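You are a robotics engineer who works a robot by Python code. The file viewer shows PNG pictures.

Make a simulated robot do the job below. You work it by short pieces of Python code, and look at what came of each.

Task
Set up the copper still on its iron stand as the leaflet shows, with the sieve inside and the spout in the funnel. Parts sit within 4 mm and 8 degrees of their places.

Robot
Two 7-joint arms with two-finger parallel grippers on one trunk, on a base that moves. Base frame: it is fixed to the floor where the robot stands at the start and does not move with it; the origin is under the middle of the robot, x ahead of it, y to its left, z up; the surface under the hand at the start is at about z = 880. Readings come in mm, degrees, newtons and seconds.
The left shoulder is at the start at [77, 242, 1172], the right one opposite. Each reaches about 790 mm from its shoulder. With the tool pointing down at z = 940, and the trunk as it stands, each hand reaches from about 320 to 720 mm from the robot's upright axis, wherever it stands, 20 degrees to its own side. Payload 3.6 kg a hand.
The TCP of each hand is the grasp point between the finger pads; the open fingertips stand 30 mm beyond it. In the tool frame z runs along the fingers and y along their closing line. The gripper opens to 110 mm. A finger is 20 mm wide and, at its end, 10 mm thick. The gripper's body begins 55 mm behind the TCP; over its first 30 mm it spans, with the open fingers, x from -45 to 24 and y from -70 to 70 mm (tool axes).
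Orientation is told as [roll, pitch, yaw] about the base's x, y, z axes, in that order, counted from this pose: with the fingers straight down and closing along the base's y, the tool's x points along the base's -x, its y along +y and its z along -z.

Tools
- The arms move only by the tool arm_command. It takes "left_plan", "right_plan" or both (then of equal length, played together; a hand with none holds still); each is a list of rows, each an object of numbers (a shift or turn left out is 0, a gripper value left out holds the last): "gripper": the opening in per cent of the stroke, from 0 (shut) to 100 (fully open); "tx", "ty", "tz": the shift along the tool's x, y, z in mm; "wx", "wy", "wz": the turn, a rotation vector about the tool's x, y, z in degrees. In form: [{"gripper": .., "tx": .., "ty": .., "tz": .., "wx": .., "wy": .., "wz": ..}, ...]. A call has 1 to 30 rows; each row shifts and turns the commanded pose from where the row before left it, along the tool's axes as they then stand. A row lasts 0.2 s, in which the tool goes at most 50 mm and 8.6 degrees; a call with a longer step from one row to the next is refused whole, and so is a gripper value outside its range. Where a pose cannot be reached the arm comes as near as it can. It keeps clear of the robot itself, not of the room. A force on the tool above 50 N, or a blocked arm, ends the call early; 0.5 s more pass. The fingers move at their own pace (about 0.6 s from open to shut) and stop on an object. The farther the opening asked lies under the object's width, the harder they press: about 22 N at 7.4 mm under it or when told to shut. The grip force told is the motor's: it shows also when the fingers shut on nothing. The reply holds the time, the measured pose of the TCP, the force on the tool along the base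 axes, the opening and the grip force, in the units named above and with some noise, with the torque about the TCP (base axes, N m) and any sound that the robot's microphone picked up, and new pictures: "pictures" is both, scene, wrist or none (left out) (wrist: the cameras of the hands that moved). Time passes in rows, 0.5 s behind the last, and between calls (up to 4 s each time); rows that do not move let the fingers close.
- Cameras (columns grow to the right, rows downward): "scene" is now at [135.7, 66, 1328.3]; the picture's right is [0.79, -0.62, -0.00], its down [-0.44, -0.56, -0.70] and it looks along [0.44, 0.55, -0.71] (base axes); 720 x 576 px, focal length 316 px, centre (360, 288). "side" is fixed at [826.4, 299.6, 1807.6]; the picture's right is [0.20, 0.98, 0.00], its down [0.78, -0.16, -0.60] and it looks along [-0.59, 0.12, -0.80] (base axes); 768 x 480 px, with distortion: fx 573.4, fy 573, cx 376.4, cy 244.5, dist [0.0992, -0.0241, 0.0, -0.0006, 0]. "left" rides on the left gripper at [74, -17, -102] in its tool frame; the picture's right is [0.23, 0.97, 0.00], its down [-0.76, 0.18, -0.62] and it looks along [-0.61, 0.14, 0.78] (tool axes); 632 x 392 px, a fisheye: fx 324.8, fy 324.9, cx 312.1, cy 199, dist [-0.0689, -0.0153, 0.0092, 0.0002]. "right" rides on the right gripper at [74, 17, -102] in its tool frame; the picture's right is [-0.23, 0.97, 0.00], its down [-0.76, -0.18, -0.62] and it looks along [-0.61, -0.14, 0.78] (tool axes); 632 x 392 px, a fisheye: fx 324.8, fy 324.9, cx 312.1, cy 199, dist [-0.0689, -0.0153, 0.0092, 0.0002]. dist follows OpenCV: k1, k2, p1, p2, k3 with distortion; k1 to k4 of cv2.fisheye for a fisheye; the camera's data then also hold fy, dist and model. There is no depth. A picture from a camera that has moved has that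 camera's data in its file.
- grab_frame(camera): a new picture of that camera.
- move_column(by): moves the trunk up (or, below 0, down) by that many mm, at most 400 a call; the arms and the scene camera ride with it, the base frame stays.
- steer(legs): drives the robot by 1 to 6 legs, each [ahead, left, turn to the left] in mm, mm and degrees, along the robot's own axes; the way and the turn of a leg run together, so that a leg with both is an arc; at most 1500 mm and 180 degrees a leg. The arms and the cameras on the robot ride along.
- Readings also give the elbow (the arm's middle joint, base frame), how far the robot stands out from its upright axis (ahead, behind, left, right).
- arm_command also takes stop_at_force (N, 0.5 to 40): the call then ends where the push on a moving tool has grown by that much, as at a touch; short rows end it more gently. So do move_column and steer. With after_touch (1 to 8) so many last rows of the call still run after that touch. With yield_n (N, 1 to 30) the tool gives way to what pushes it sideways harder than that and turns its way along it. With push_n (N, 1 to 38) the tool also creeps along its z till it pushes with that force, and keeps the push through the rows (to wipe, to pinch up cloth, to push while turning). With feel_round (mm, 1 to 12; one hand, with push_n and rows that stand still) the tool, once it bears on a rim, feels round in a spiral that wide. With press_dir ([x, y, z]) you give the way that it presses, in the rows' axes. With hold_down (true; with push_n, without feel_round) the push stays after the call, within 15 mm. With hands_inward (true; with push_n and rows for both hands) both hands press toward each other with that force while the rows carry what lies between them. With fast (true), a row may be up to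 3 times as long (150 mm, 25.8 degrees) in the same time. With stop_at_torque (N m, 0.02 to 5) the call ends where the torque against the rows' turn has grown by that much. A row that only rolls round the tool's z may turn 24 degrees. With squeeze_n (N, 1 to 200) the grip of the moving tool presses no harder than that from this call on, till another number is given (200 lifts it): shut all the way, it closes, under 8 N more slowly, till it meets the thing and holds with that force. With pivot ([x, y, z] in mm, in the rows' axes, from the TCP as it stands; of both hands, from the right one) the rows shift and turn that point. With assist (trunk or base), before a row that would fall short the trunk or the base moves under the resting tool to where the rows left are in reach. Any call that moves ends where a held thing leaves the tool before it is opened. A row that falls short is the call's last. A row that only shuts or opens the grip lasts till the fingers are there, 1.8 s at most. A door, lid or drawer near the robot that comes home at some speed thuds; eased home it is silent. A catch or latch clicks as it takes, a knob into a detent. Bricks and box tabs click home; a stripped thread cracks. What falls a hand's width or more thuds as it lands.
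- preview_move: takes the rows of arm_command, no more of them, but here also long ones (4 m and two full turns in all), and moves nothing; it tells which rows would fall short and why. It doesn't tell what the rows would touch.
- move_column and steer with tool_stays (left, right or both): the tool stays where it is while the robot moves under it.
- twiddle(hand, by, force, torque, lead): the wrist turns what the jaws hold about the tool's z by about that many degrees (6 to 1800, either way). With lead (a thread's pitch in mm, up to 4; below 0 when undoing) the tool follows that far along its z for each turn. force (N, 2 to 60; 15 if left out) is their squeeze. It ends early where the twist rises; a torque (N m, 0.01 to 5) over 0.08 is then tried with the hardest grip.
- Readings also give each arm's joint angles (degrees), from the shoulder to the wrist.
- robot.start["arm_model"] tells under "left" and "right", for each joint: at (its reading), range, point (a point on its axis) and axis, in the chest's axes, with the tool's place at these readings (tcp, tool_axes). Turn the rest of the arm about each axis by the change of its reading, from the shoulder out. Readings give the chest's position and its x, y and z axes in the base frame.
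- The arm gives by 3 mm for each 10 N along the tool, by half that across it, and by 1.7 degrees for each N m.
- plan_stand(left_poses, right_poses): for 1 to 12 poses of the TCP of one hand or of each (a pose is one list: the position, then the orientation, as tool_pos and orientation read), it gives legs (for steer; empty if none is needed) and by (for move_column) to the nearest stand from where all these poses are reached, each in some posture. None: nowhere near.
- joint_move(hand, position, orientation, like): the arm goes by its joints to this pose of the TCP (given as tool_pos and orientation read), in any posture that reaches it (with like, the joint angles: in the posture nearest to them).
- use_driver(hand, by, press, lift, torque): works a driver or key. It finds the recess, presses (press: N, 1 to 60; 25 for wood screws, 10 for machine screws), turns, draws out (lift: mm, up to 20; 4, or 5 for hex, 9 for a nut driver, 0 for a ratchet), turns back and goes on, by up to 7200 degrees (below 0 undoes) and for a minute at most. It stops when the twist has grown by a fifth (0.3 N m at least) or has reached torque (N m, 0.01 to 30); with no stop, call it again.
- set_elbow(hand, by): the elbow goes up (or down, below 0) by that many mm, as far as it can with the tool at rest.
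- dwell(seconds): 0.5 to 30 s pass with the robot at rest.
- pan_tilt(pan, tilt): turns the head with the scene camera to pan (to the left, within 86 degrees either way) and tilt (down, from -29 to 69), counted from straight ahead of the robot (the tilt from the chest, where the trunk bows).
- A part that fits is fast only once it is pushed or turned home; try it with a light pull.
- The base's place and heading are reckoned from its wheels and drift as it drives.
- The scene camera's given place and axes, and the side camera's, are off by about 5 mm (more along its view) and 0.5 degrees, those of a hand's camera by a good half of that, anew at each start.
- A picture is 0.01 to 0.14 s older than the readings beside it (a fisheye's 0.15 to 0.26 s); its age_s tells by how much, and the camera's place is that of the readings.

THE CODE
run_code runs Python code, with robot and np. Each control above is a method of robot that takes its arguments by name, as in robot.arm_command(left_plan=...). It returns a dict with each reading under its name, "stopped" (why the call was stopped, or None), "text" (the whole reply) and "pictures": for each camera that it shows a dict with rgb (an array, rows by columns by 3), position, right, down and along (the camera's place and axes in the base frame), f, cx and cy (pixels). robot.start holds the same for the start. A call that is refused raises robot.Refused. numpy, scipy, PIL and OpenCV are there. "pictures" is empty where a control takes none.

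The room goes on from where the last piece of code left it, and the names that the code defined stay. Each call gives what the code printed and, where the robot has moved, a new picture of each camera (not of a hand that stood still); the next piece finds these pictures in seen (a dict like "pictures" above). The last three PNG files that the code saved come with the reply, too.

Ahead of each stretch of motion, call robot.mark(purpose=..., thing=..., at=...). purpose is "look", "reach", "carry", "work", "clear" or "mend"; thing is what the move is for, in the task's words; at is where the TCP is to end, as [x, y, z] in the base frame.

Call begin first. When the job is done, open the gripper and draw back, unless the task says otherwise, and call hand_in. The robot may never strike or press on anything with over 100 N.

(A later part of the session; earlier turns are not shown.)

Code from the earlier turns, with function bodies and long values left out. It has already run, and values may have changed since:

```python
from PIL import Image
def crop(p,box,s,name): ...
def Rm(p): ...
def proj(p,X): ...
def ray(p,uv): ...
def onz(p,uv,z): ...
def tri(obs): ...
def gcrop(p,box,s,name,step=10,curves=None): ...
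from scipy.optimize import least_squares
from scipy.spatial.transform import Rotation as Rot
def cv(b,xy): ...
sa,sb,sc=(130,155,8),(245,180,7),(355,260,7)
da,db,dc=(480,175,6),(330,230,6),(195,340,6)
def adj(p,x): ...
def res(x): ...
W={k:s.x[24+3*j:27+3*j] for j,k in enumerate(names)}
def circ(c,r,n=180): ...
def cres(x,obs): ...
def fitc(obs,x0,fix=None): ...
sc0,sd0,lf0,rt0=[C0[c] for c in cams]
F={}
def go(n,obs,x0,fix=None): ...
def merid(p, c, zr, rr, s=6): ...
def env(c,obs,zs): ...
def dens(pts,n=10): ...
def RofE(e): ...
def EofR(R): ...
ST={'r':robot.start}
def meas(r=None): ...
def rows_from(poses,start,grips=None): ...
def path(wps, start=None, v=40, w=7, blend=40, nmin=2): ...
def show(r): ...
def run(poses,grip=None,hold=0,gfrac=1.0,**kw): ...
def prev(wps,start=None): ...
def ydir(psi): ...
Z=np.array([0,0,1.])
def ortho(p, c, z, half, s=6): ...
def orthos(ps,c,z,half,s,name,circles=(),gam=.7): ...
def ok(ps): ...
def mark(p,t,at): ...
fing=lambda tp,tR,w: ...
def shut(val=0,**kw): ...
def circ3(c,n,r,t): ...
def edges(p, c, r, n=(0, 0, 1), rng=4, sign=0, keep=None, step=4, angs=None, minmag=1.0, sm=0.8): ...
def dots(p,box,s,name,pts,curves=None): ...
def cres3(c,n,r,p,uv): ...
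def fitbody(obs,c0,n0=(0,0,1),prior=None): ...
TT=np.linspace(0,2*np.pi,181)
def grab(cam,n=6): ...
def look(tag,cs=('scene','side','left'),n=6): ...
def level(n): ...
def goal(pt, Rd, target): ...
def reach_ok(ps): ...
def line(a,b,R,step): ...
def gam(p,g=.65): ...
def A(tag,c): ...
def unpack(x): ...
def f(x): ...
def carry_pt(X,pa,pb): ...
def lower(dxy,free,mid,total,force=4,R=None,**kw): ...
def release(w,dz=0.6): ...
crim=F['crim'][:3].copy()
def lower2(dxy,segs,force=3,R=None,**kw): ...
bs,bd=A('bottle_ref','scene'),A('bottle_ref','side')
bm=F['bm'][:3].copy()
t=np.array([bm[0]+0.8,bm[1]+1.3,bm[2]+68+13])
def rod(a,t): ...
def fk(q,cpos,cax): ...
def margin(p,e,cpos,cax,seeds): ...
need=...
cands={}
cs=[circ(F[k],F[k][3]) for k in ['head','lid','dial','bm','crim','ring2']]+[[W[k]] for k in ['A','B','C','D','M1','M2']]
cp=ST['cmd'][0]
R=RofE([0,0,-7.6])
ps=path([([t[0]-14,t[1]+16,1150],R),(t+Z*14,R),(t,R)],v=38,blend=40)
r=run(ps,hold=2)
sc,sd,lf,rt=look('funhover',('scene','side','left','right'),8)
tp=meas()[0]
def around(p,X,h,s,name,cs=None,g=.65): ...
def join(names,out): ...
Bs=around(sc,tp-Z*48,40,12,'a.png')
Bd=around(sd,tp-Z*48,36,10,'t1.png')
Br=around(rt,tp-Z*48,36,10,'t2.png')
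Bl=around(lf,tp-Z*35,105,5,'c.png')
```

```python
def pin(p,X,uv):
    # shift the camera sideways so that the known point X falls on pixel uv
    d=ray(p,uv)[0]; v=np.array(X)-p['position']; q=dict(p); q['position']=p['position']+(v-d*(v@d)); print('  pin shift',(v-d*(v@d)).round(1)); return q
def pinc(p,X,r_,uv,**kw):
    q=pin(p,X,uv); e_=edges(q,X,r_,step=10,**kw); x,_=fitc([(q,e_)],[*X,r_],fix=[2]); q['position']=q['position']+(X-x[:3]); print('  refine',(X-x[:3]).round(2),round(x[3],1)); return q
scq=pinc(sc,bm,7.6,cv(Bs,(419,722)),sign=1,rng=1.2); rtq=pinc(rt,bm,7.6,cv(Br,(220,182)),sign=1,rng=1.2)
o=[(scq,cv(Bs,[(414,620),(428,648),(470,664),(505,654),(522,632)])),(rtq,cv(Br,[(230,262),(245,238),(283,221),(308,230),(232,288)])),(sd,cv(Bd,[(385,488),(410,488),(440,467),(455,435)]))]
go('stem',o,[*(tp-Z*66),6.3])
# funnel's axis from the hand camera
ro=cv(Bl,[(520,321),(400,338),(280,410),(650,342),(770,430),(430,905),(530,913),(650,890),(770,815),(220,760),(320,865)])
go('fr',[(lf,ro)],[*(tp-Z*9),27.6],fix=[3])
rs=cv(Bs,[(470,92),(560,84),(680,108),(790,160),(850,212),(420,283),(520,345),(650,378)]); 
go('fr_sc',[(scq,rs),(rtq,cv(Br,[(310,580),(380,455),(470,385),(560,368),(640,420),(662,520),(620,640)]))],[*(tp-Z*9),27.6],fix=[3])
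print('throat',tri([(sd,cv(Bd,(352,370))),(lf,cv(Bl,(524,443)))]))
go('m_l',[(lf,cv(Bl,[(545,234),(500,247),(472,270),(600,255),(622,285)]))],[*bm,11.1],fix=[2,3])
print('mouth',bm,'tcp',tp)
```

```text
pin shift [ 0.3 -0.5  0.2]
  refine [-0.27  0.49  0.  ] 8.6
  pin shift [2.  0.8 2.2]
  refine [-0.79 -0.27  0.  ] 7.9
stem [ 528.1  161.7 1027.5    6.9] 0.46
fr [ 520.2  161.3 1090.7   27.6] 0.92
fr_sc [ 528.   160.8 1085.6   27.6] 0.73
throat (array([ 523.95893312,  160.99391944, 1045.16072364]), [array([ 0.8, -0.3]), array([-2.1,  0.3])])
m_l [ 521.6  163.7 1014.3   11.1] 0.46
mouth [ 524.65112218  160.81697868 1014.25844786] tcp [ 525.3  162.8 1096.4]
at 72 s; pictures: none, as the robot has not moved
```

```python
CM={'sc':scq,'rt':rtq,'sd':sd,'lf':lf}
OB=[] # (camera, pixels, name)
def add(cam,uv,name): 
    if len(uv): OB.append((cam,np.atleast_2d(uv),name))
def snap(cam,uv,name,x0,angs,fix=[3],**kw):
    p=CM[cam]; x,_=fitc([(p,uv)],x0,fix); add(cam,edges(p,x,x[3],angs=angs,**kw),name)
fz=1087.7
snap('lf',ro,'ro',[522,161,fz,27.6],[(-25,45),(135,225)],fix=[2],rng=1.5,step=8)
snap('lf',cv(Bl,[(520,362),(400,378),(290,440),(215,540),(650,388),(760,470),(820,590),(530,888),(400,870),(700,845)]),'ri',[522,161,fz,24.8],[(-60,60),(110,250)],fix=[2],rng=1.5,step=8)
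add('lf',cv(Bl,[(545,234),(500,247),(472,270),(600,255),(622,285)]),'mo'); add('lf',cv(Bl,[(512,271),(545,264),(578,274)]),'mi')
add('lf',cv(Bl,[(524,410),(489,443),(560,443),(524,477)]),'th')
add('lf',cv(Bl,[(520,277),(420,290),(330,330),(630,297),(730,350),(795,425)]),'rb')
add('lf',cv(Bl,[(369,210),(378,262),(395,293),(709,205),(703,255),(683,305)]),'sh')
snap('sc',rs,'ro',[524,160,fz,27.6],[(-40,55)],fix=[2],rng=1.2,step=8,sign=1); add('sc',cv(Bs,[(420,283),(520,345),(650,378)]),'ro')
add('sc',edges(scq,bm,7.6,sign=1,rng=.8,step=20),'mi'); add('sc',cv(Bs,[(335,695),(385,668),(510,738),(470,688)]),'mo'); add('sc',o[0][1],'st')
add('rt',edges(rtq,bm,7.6,sign=1,rng=.8,step=20),'mi'); add('rt',cv(Br,[(288,150),(275,205),(200,258),(155,225)]),'mo'); add('rt',o[1][1],'st')
add('rt',cv(Br,[(310,570),(380,450),(470,383),(560,366),(645,420),(666,520),(625,640)]),'ro')
add('sd',edges(bd,bm,7.6,sign=1,rng=.8,step=20),'mi'); add('sd',cv(Bd,[(319,370),(352,338),(335,397)]),'th')
add('sd',cv(Bd,[(170,497),(245,515),(330,497),(400,458),(460,398),(484,352)]),'rb'); add('sd',cv(Bd,[(240,452),(310,440),(420,360),(462,295)]),'ri')
cn=['sc','rt','sd','lf']
def model(x):
    c=x[:3]; n=np.r_[x[3:5],1]; n/=np.linalg.norm(n)
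    return {'ro':(c,n,x[5]),'ri':(c,n,x[6]),'rb':(c-n*x[7],n,x[5]),'th':(c-n*x[8],n,x[9]),'st':(c-n*x[10],n,x[11]),'mi':(bm,Z,x[12]),'mo':(bm,Z,x[13]),'sh':(bm-Z*x[14],Z,23.5)}
x0=np.r_[524.5,160,fz,0,0,27.6,24.8,10,43,3.3,57.5,6.5,7.6,48,np.zeros(24)]
sg=np.r_[50,50,1.5,.02,.01,.4,2,3,5,1,2,1,.5,.3,4,np.tile([2.5,2.5,2.5,.25,.25,.25],4)]
x0=np.r_[524.5,160,fz,0,0,27.6,24.8,10,43,3.3,57.5,6.5,7.6,11.1,48,np.zeros(24)]
def cams_(x): return {k:adj(CM[k],x[15+6*i:21+6*i]) for i,k in enumerate(cn)}
def f(x):
    M=model(x); Cx=cams_(x); return np.concatenate([cres3(*M[nm],Cx[k],uv)/.4 for k,uv,nm in OB]+[(x-x0)/sg])
s=least_squares(f,x0,loss='soft_l1',x_scale=np.minimum(sg,2)); M=model(s.x); Cx=cams_(s.x)
print(s.x[:15].round(3),np.median(abs(s.fun))); print(s.x[15:].reshape(4,6).round(2)); print('stem-mouth',(M['st'][0]-bm).round(2),'rim-mouth',(M['ro'][0]-bm).round(2))
cs=[circ3(*M[k],TT) for k in M]
around(Cx['sc'],tp-Z*48,40,9,'t0.png',cs); around(Cx['sd'],tp-Z*48,36,10,'t1.png',cs); join(['t0.png','t1.png'],'a.png'); around(Cx['rt'],tp-Z*48,36,10,'t2.png',cs); around(Cx['lf'],tp-Z*35,105,3.5,'t3.png',cs); join(['t2.png','t3.png'],'b.png'); Image.open('a.png').save('c.png')
```

```text
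[ 5.246060e+02  1.583550e+02  1.088089e+03 -8.000000e-03 -2.100000e-02
  2.752800e+01  2.492300e+01  1.109300e+01  3.945100e+01  3.635000e+00
  5.788400e+01  6.401000e+00  7.663000e+00  1.087100e+01  3.871900e+01] 0.3748637438150365
[[-0.36  0.13 -1.07  0.02  0.03 -0.03]
 [ 1.91 -0.42  2.83 -0.03  0.01 -0.  ]
 [ 0.43 -0.07 -0.03 -0.02 -0.03  0.05]
 [-3.2   1.63  3.76  0.04  0.03  0.05]]
stem-mouth [ 0.42 -1.22 15.96] rim-mouth [-4.000e-02 -2.460e+00  7.383e+01]
t0.png (442, 204, 9)
t1.png (194, 390, 10)
t2.png (484, 145, 10)
t3.png (210, 31, 3.5)
at 72 s; pictures: t3.png, b.png, c.png
```

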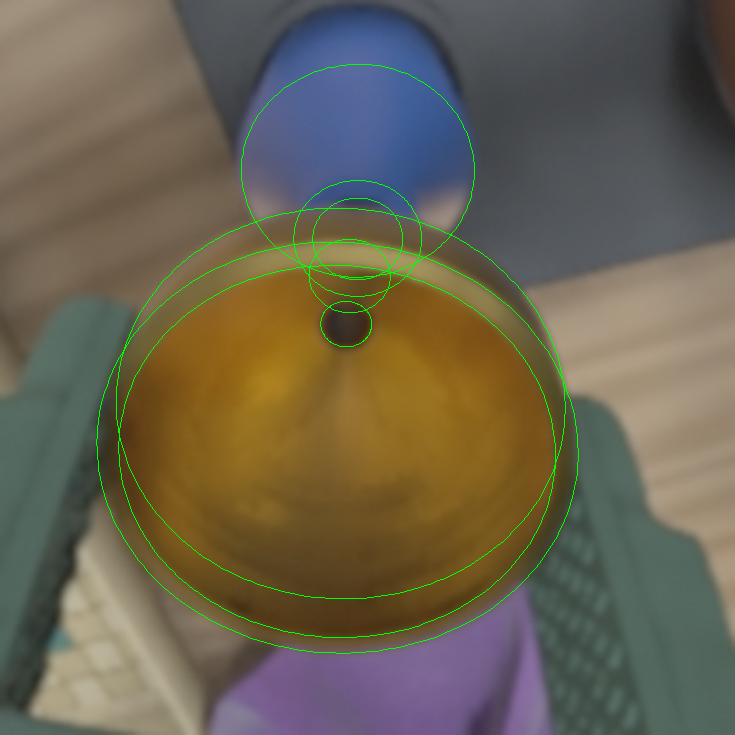

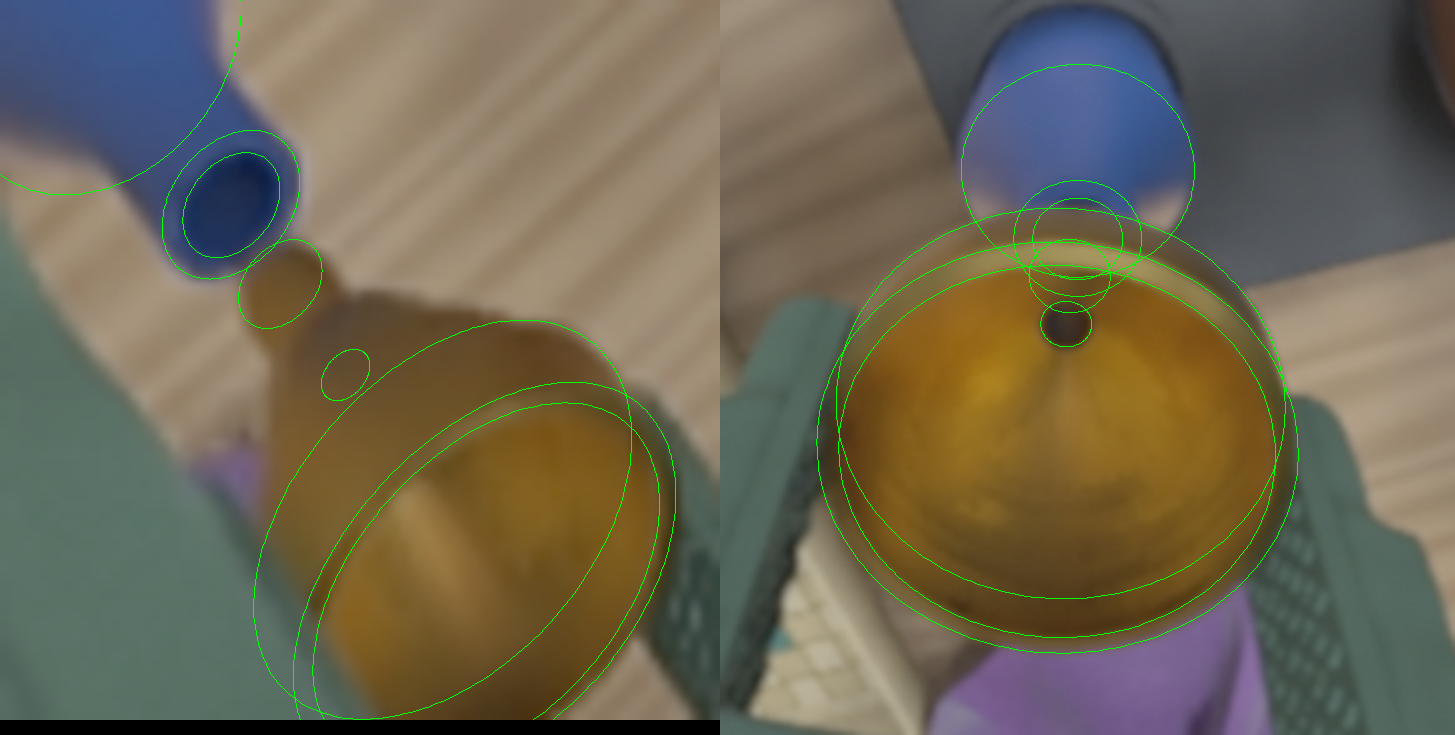

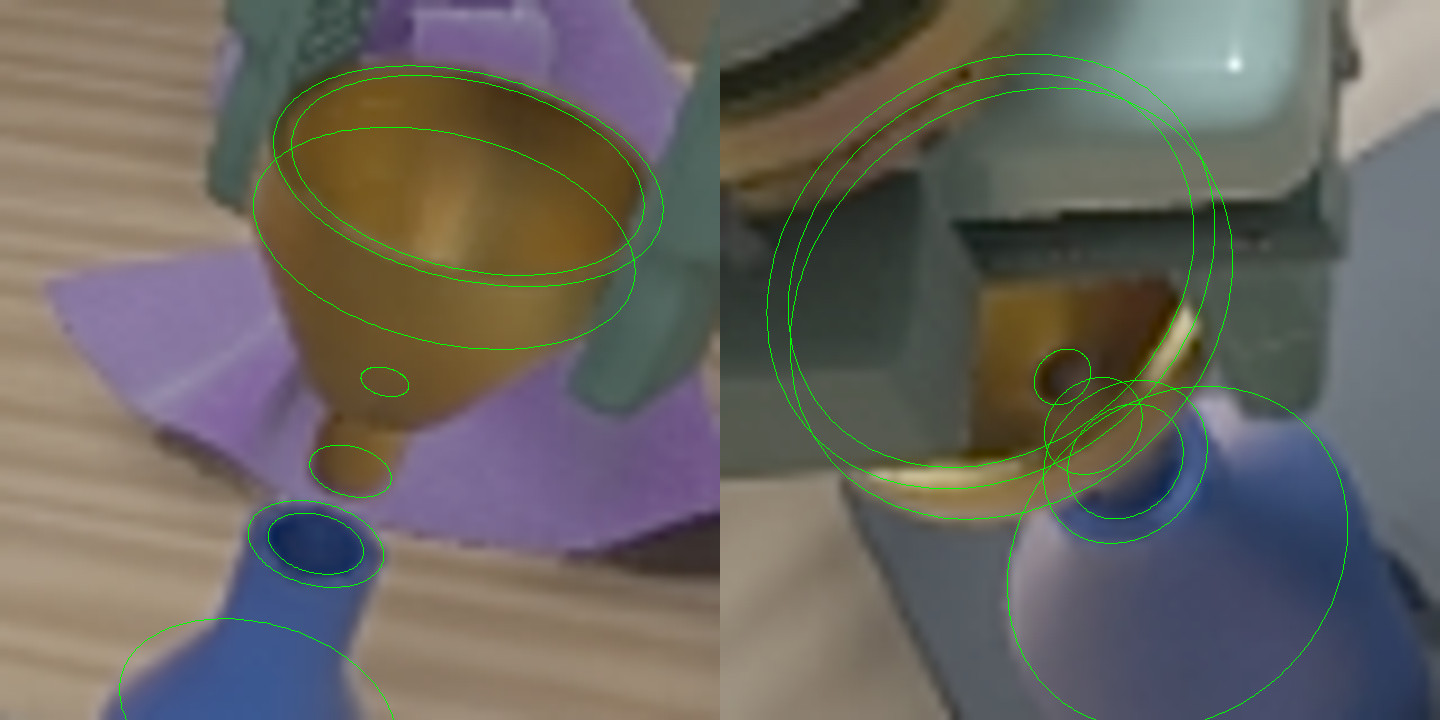

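```python
r=lower2([-0.3,1.5],[(8,4.5),(12,4),(20,2),(27,3.5),(39,1.7)],2.5)
sc,sd,lf,rt=look('funin',('scene','side','left','right'),5); tp=meas()[0]
around(sc,bm+Z*15,40,9,'t0.png'); around(rt,bm+Z*15,36,10,'t1.png'); join(['t0.png','t1.png'],'a.png')
```

```text
t 76.0 stop stopped in row 16 (left hand): the force on the tool changed by as much as was asked; the commanded pose now lies on the row's line, as far along as the tool got | pos [526.0, 163.1, 1061.6] [-0.1, 0.0, -7.6] | F [0.0, -0.5, -0.4] M [-0.01, 0.0, 0.0] | grip 54.3 13.2 | q [-45.7, 138.3, 56.8, 100.8, 141.9, -93.3, 77.2] elbow [346.3, 389.3, 1297.2]
    {"left joints allow a turn about the tool's z of": [260.0, -100.0], 'stopped in row 16 (left hand)': "the force on the tool changed by as much as was asked; the commanded pose now lies on the row's line, as far along as the tool got"}
    aim [ 525.2  163.6 1056.3] [ 0.   0.  -7.6]
sank 34.8
t0.png (439, 215, 9)
t1.png (477, 137, 10)
at 76 s; pictures: scene, left, side, t0.png, t1.png, a.png
```

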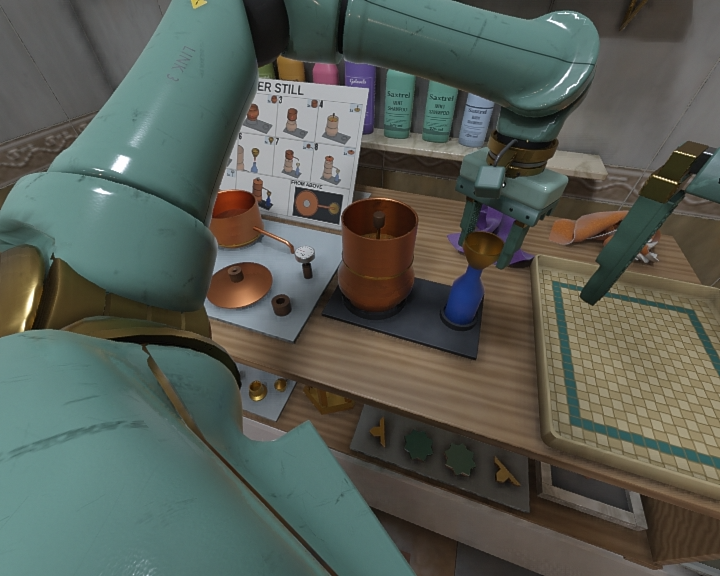

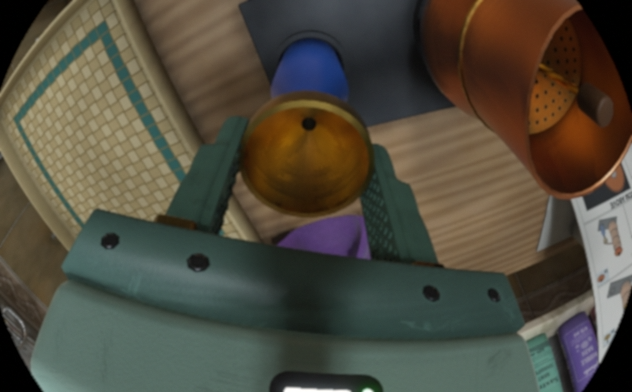

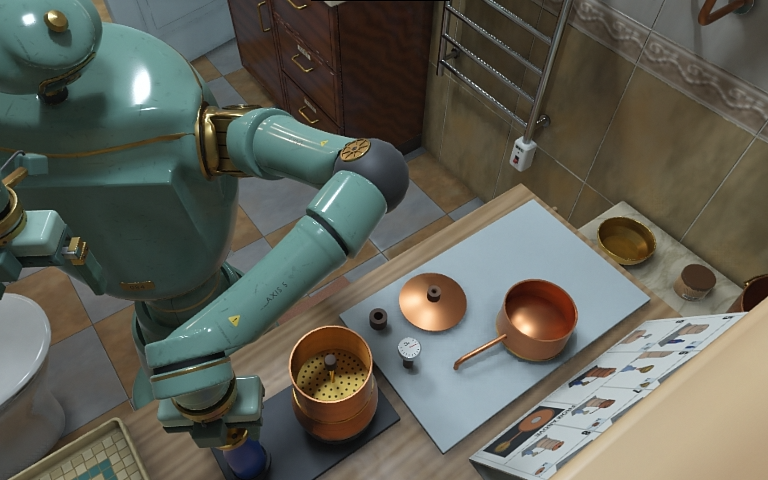

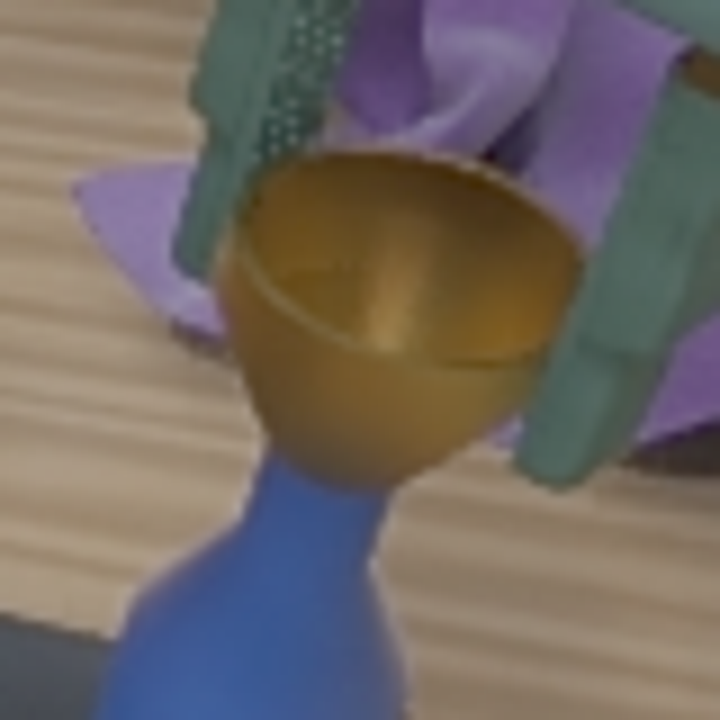

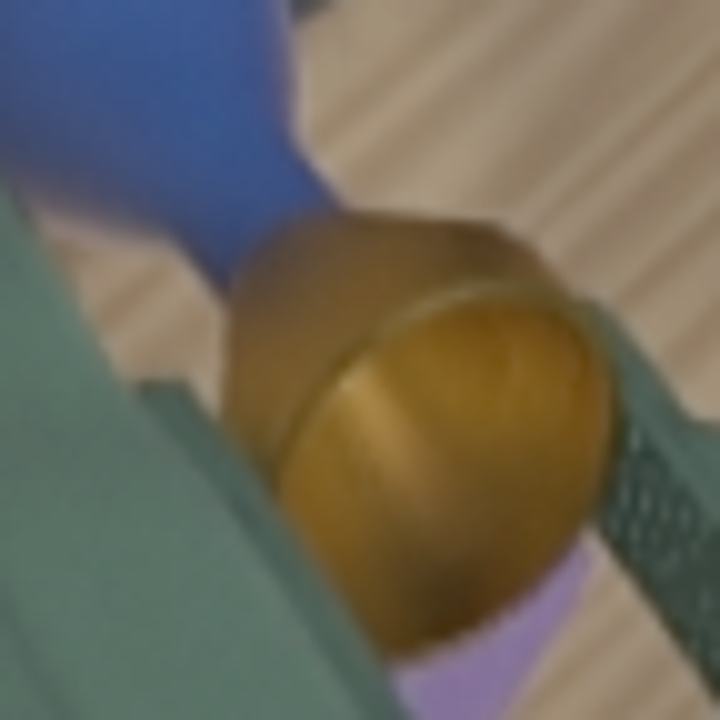

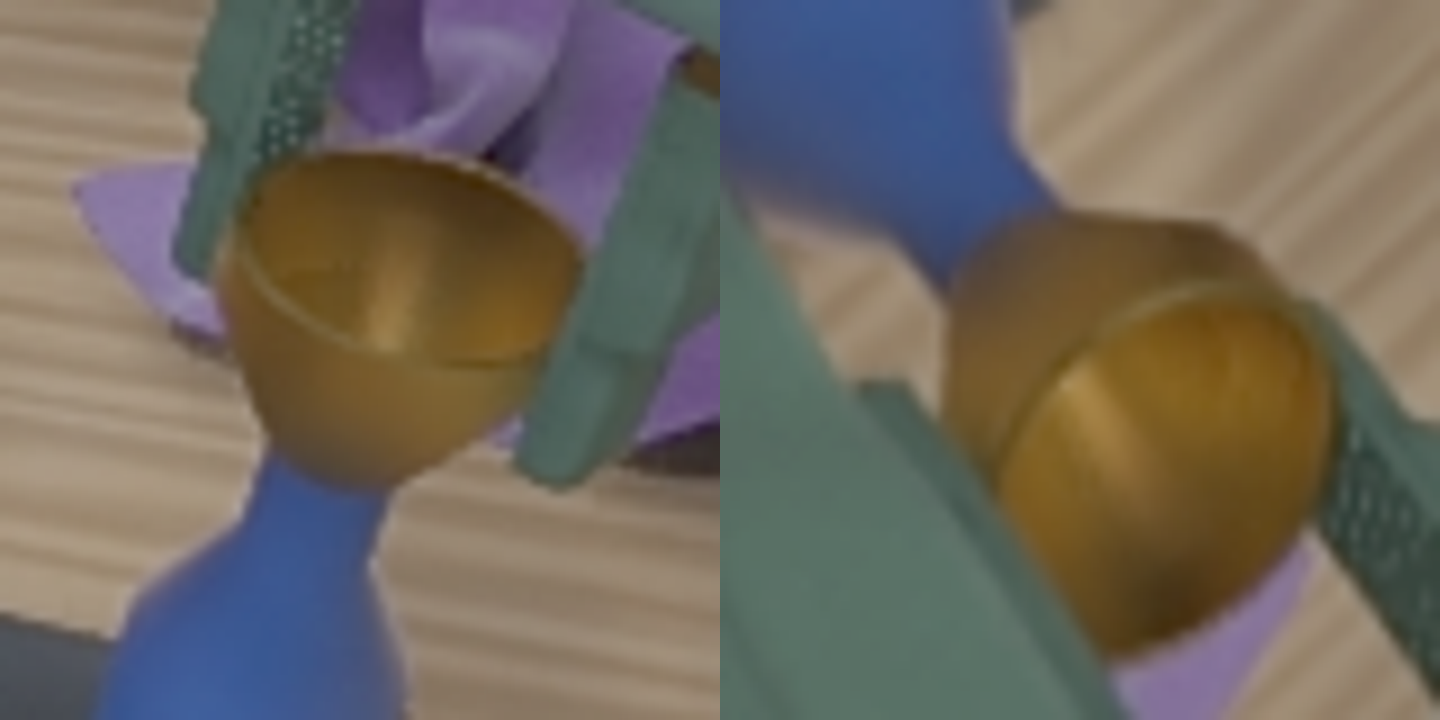

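```python
cp,R=ST['cmd']; mark('clear','funnel',cp+Z*60)
r=run([(cp-Z*.6,R)]*3,grip=[64,76,76],squeeze_n=200)
ST['cmd']=(meas()[0],R); cp=ST['cmd'][0]
hd=np.array([392.2,662.5,967.6]); az=np.degrees(np.arctan2(*(W['tip']-hd)[[1,0]])); psi=az+90; print(psi)
e=[0,0,psi]; g=hd-ydir(psi)*57.8+Z*2
ps=path([(cp+Z*78,R),([455,400,1128],[0,0,5]),(g+Z*85,e),(g+Z*44,e)],v=46,blend=35); ok(ps)
for q_,Q in ps: print(q_.round(),round(np.linalg.norm(q_[:2]-crim[:2])),end=' ')
if r['left_grip_width']>70:
    mark('reach','copper head with the spout',g)
    r=run(ps,grip=[None]*5+[50,30],hold=2)
    sc,sd,lf=look('headpre')
    orthos([lf],hd,hd[2],80,7,'a.png',[(hd,59.5),(hd,56.3)])
    orthos([sc,sd],bm,1053,40,8,'b.png',[(bm,27.5)])
    for uv in [(270,176),(170,200)]:
        d=ray(sc0,cv(sb,uv))[0]; tt=((hd-sc0['position'])[:2]@d[:2])/(d[:2]@d[:2]); print('dome ray',(sc0['position']+d*tt-hd).round(1),np.degrees(np.arcsin(d[2])).round(1))
    go('dome_edge',[(sd0,cv(da,[(200,735),(300,712),(400,738),(480,800),(528,880)]))],[*hd[:2],925,56.3],fix=[0,1,3])
```

```text
t 77.1 stop None | pos [524.8, 164.1, 1060.1] [-0.1, 0.1, -7.6] | F [-0.1, -0.5, -0.1] M [-0.02, 0.02, 0.03] | grip 76.2 0.0 | q [-45.8, 138.3, 56.8, 100.9, 141.8, -93.1, 77.1] elbow [346.3, 389.3, 1297.2]
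    {'left_mean force': [0.09, 0.05, 0.39], 'right_mean force': [0.22, 0.03, -0.06], "left joints allow a turn about the tool's z of": [260.0, -100.0]}
    aim [ 525.2  163.6 1059.9] [ 0.   0.  -7.6]
16.09030236958995
[ 525.  164. 1075.] 152 [ 525.  164. 1105.] 152 [ 518.  188. 1136.] 127 [ 505.  231. 1135.] 83 [ 492.  274. 1133.] 40 [ 480.  317. 1132.] 20 [ 467.  360. 1130.] 56 [ 455.  403. 1125.] 100 [ 445.  444. 1112.] 142 [ 436.  486. 1098.] 184 [ 426.  527. 1083.] 227 [ 417.  568. 1068.] 269 [ 410.  601. 1050.] 302 [ 408.  607. 1026.] 309 [ 408.  607. 1014.] 309 t 81.0 stop None | pos [410.1, 606.9, 1014.9] [0.2, 0.1, 15.8] | F [-0.7, 0.9, -0.8] M [0.0, 0.04, -0.01] | grip 30.0 0.1 | q [-22.4, 76.8, 52.6, 84.9, 129.9, -139.8, 60.9] elbow [140.6, 534.1, 1117.4]
    {'left_mean force': [0.0, 0.37, 0.14], 'right_mean force': [-0.08, -0.32, -0.08], "left joints allow a turn about the tool's z of": [250.0, -120.0]}
    aim [ 408.2  607.  1013.6] [ 0.   0.  16.1]
dome ray [  5.8  -2.5 -16.5] -30.0
dome ray [-24.1   9.1 -19.5] -30.2
dome_edge [392.2 662.5 925.   56.3] 0.44
at 81 s; pictures: scene, left, side, a.png, b.png
```

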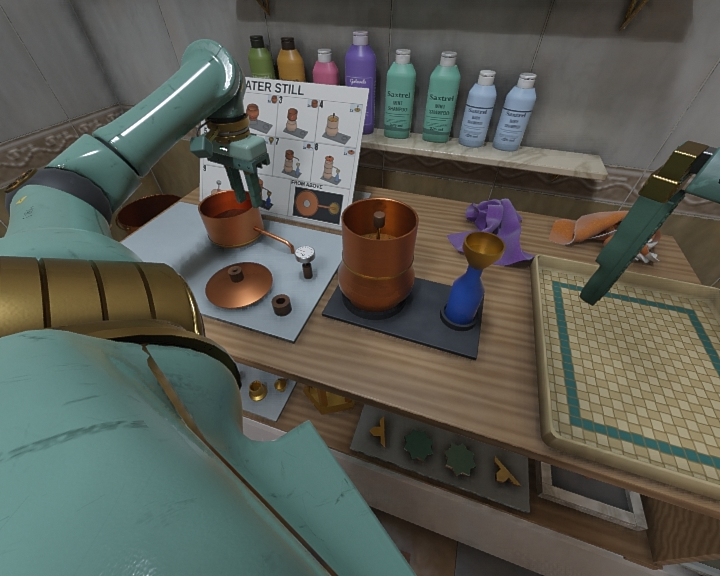

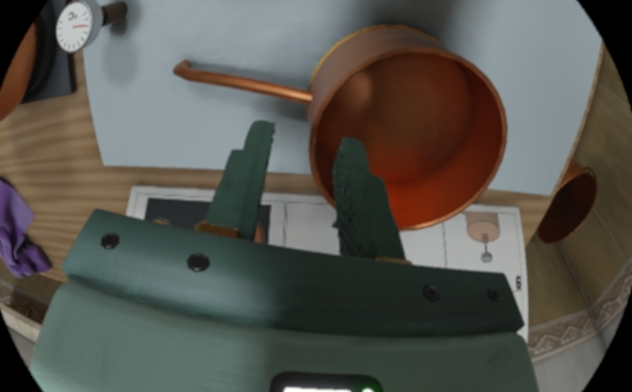

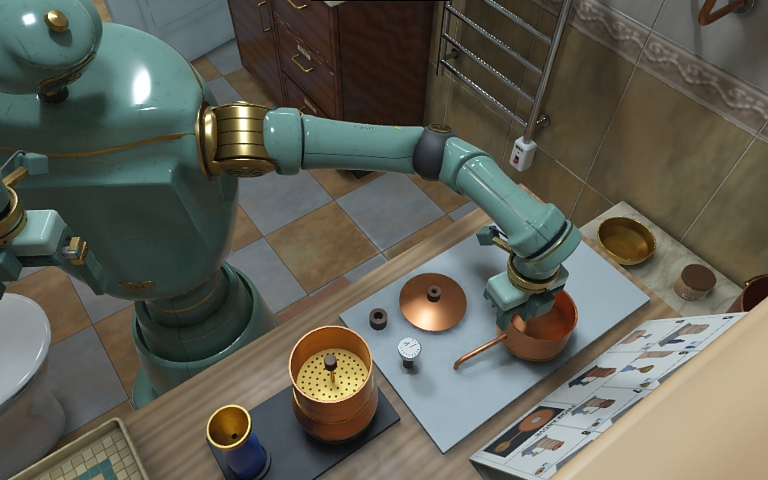

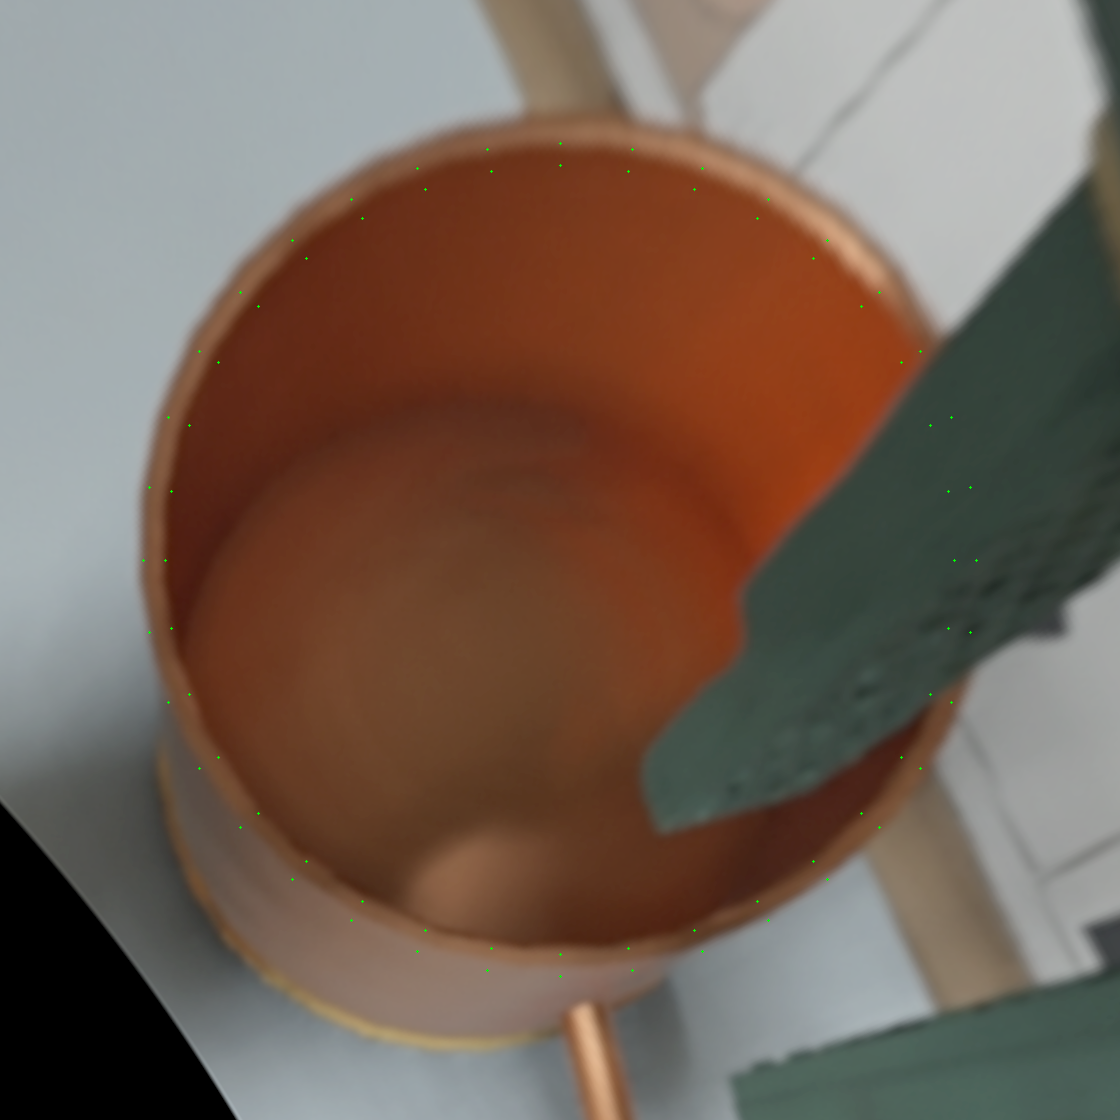

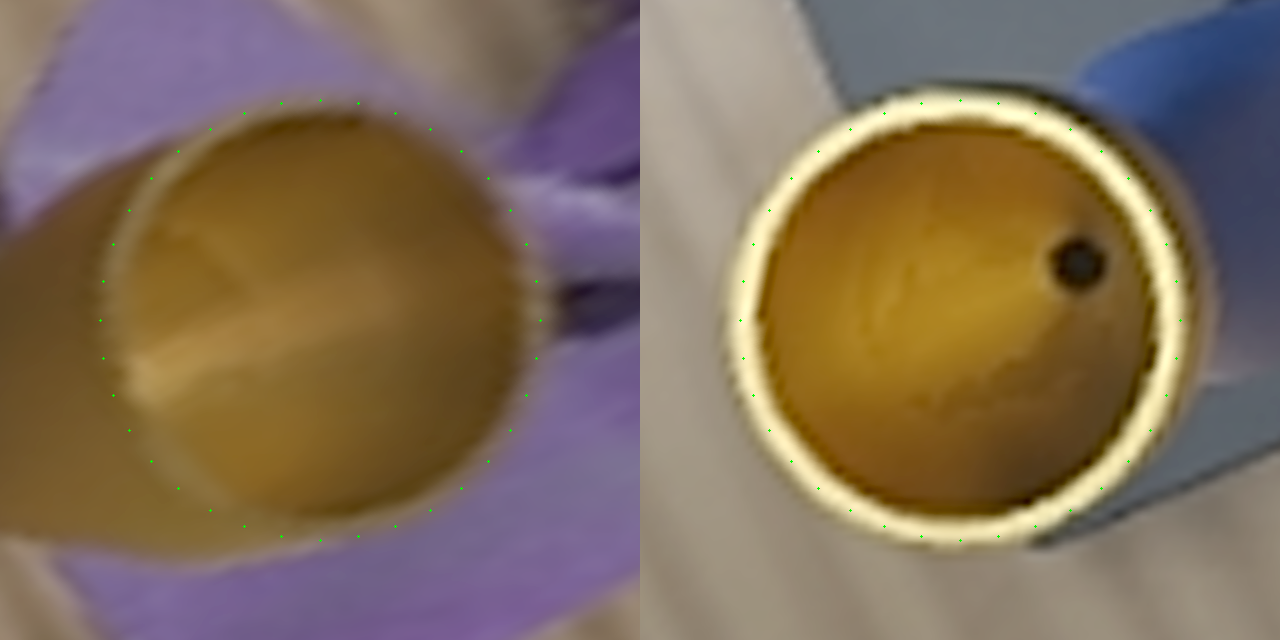

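```python
cp,R=ST['cmd']; hdl=np.array([391.9,665.0,969.]); g=cp+(hdl-ydir(psi)*57.6+Z*2.5)-meas()[0]
ps=path([(g,R)],v=20); ok(ps); r=run(ps,grip=[30,26,20,16],hold=1)
look('headgrip',('left',))
r=shut(0)
if 2<r['left_grip_width']<6 and abs(r['left_wrist_force'][2])<5:
    look('headshut',('left',))
    mark('carry','copper head with the spout',[488,250,1131])
    r=robot.move_column(by=125); ST['r']=r; show(r); print(r['chest position'],r['chest axes'],r['right_tool_pos'])
    ST['cmd']=(meas()[0],R)
    sc,sd,lf=look('headlift')
    gcrop(gam(A('headgrip','left')),(120,20,570,290),3,'a.png',0); gcrop(gam(lf),(120,20,570,290),3,'b.png',0)
```

```text
t 82.2 stop None | pos [406.0, 609.2, 972.5] [0.1, 0.2, 16.3] | F [0.0, 1.1, 0.0] M [0.04, 0.0, 0.0] | grip 15.8 0.1 | q [-19.8, 72.8, 46.9, 85.2, 121.8, -132.6, 55.1] elbow [131.8, 533.8, 1099.7]
    {"left joints allow a turn about the tool's z of": [240.0, -120.0]}
    aim [406.  609.7 970.2] [ 0.   0.  16.1]
t 82.8 stop None | pos [405.8, 609.7, 972.0] [0.0, 0.2, 16.3] | F [-0.3, 1.1, 1.8] M [-0.13, 0.19, 0.05] | grip 4.1 22.1 | q [-19.8, 72.7, 47.0, 85.0, 121.7, -132.6, 55.0] elbow [131.8, 533.8, 1099.7]
    {'left_mean force': [-0.29, -0.13, 0.64], 'right_mean force': [0.18, -0.11, 0.02], "left joints allow a turn about the tool's z of": [240.0, -120.0]}
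t 84.8 stop None | pos [406.1, 610.4, 1096.4] [0.1, 0.1, 15.8] | F [0.7, 0.1, -4.2] M [-0.23, -0.04, -0.04] | grip 4.1 21.8 | q [-21.0, 80.6, 34.3, 79.4, 120.8, -120.4, 48.9] elbow [128.3, 542.0, 1254.6]
[25.3, -1.4, 1298.3] [[0.9883, -0.1369, -0.0672], [0.1372, 0.9905, -0.0008], [0.0667, -0.0084, 0.9977]] [346.5, -24.9, 1323.7]
at 85 s; pictures: scene, right, left, side, a.png, b.png
```

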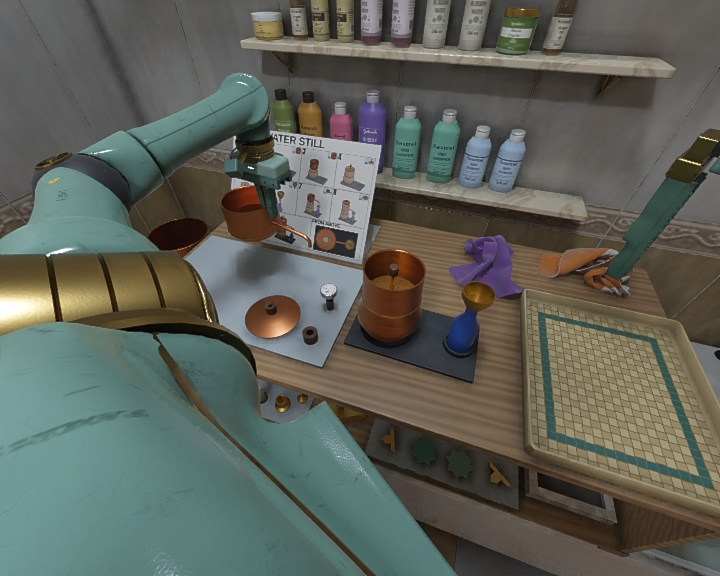

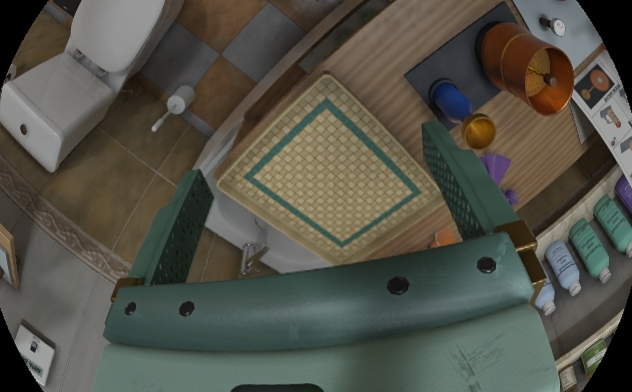

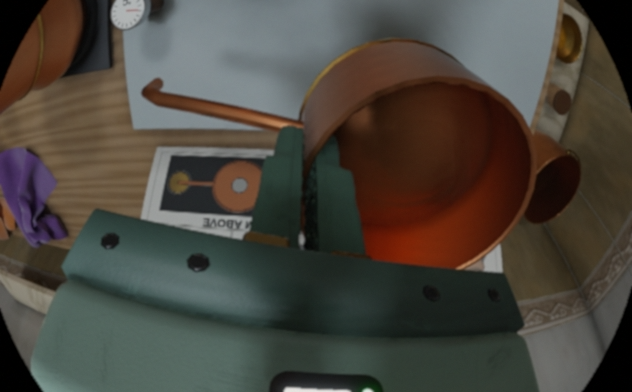

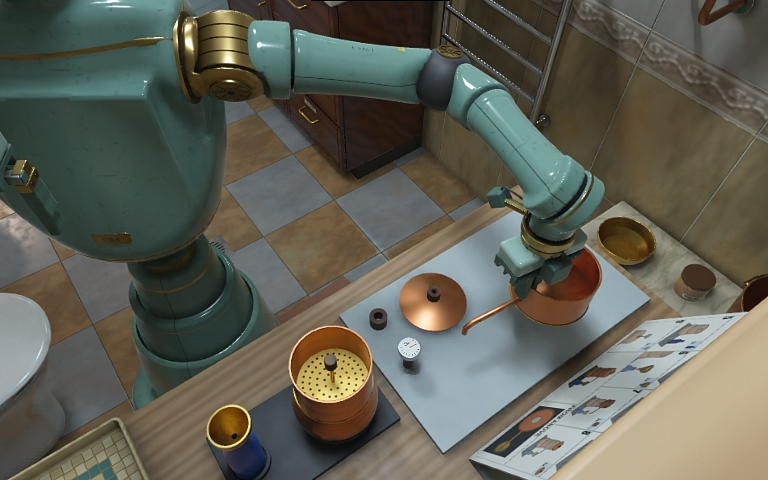

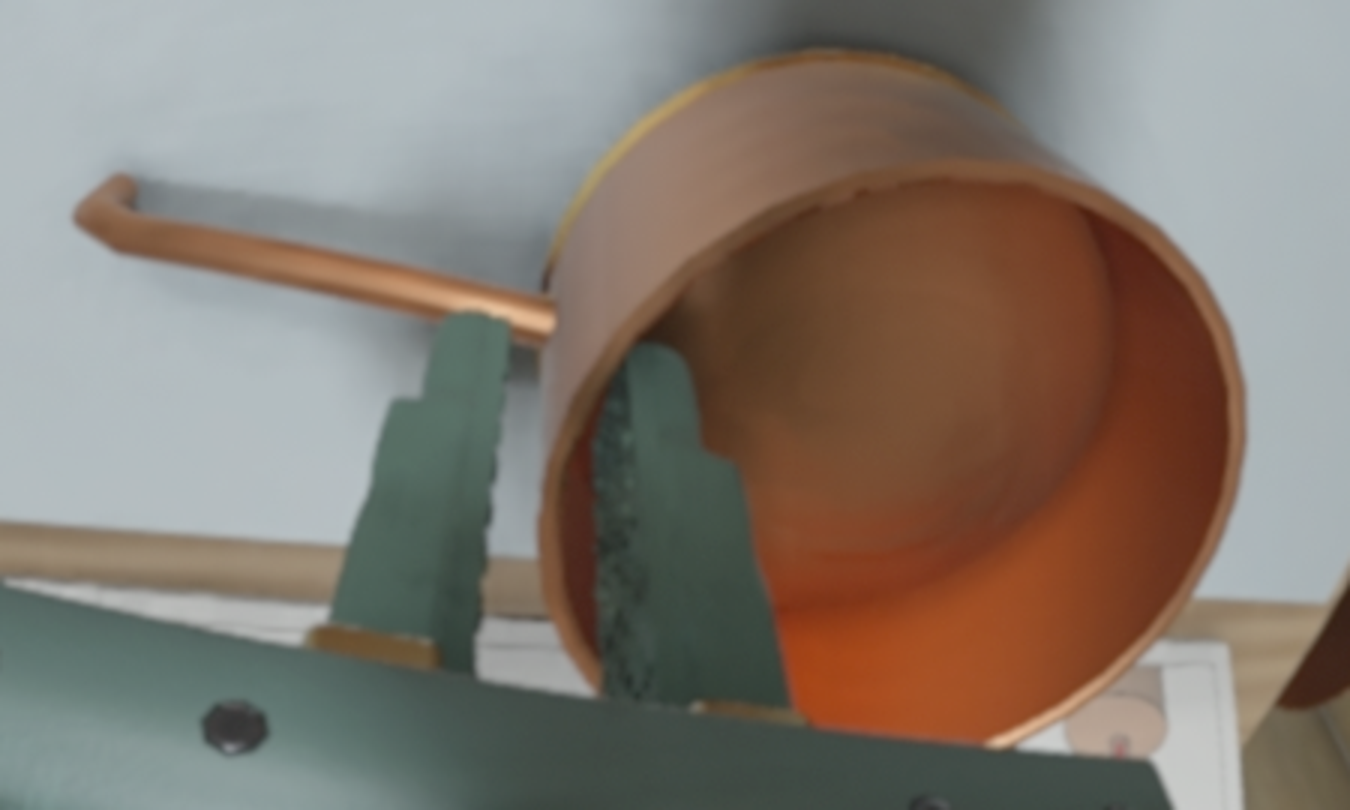

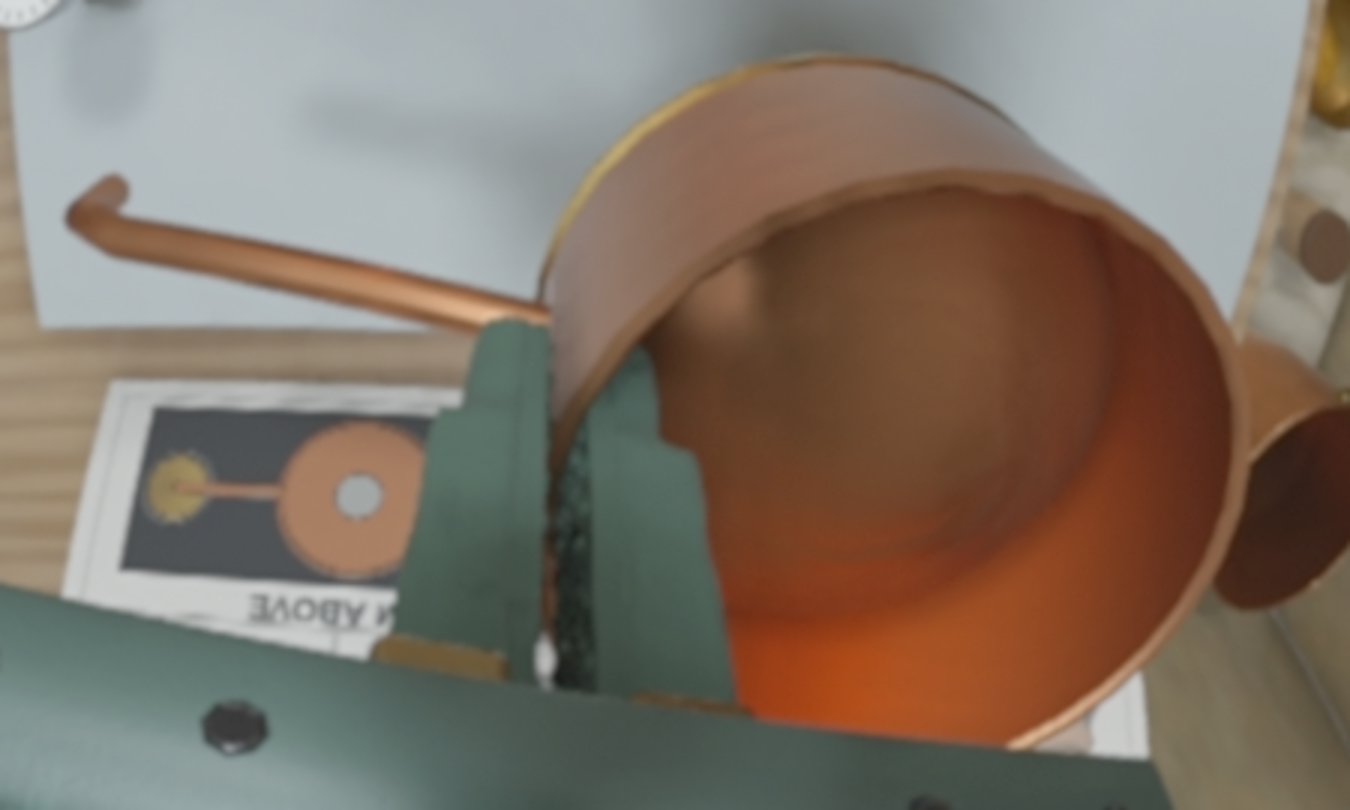

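```python
cp,R=ST['cmd']; e=[0.3,0,23.0]
t=crim-ydir(23)*57.6+np.array([-1,2.5,0])+Z*(84+17)
ps=path([([cp[0]+8,cp[1]-35,1185],[0.1,0,18]),(np.r_[t[:2]+[-3,10],1185],e),(t,e)],v=38,blend=40); ok(ps+[(t-Z*k,RofE(e)) for k in (10,20,32)])
for q_,Q in ps:
    tip=q_+Q@np.array([0,-99,84]); print(tip.round(),round(np.linalg.norm(tip[:2]-crim[:2])),end=' ')
r=run(ps,hold=2)
sc,sd,lf,rt=look('headhover',('scene','side','left','right'),8); tp=meas()[0]
hc=tp+ydir(23)*57.6-Z*4
cs=[circ(hc,60),circ(hc-Z*69,62),circ(crim,55.2),circ(crim,58.3)]
Bs=around(sc,hc-Z*50+[20,-45,0],75,7,'a.png',cs); Bd=around(sd,hc-Z*50+[20,-45,0],100,5.5,'b.png',cs); gcrop(gam(lf),(100,0,570,290),3,'c.png',0,cs)
```

```text
[ 435.  511. 1024.] 209 [ 438.  502. 1046.] 200 [ 442.  487. 1079.] 185 [ 450.  459. 1099.] 156 [ 459.  424. 1101.] 120 [ 468.  388. 1101.] 84 [ 477.  353. 1101.] 50 [ 486.  317. 1101.] 25 [ 495.  282. 1101.] 37 [ 504.  247. 1101.] 69 [ 513.  211. 1101.] 104 [ 520.  181. 1097.] 134 [ 524.  166. 1085.] 149 [ 525.  162. 1075.] 153 t 88.1 stop None | pos [487.7, 251.3, 1159.6] [0.2, -0.1, 22.7] | F [0.2, 0.5, -4.0] M [-0.21, -0.08, 0.0] | grip 4.1 22.0 | q [-45.6, 128.1, 45.4, 104.5, 137.1, -89.2, 97.2] elbow [281.0, 438.3, 1416.9]
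    {'left_mean force': [-0.37, -0.3, -4.26], 'right_mean force': [-0.03, -0.19, -0.16], "left joints allow a turn about the tool's z of": [280.0, -90.0]}
    aim [ 486.8  253.2 1159.8] [ 0.3  0.  23. ]
a.png (348, 178, 7)
b.png (196, 266, 5.5)
at 88 s; pictures: scene, left, side, a.png, b.png, c.png
```

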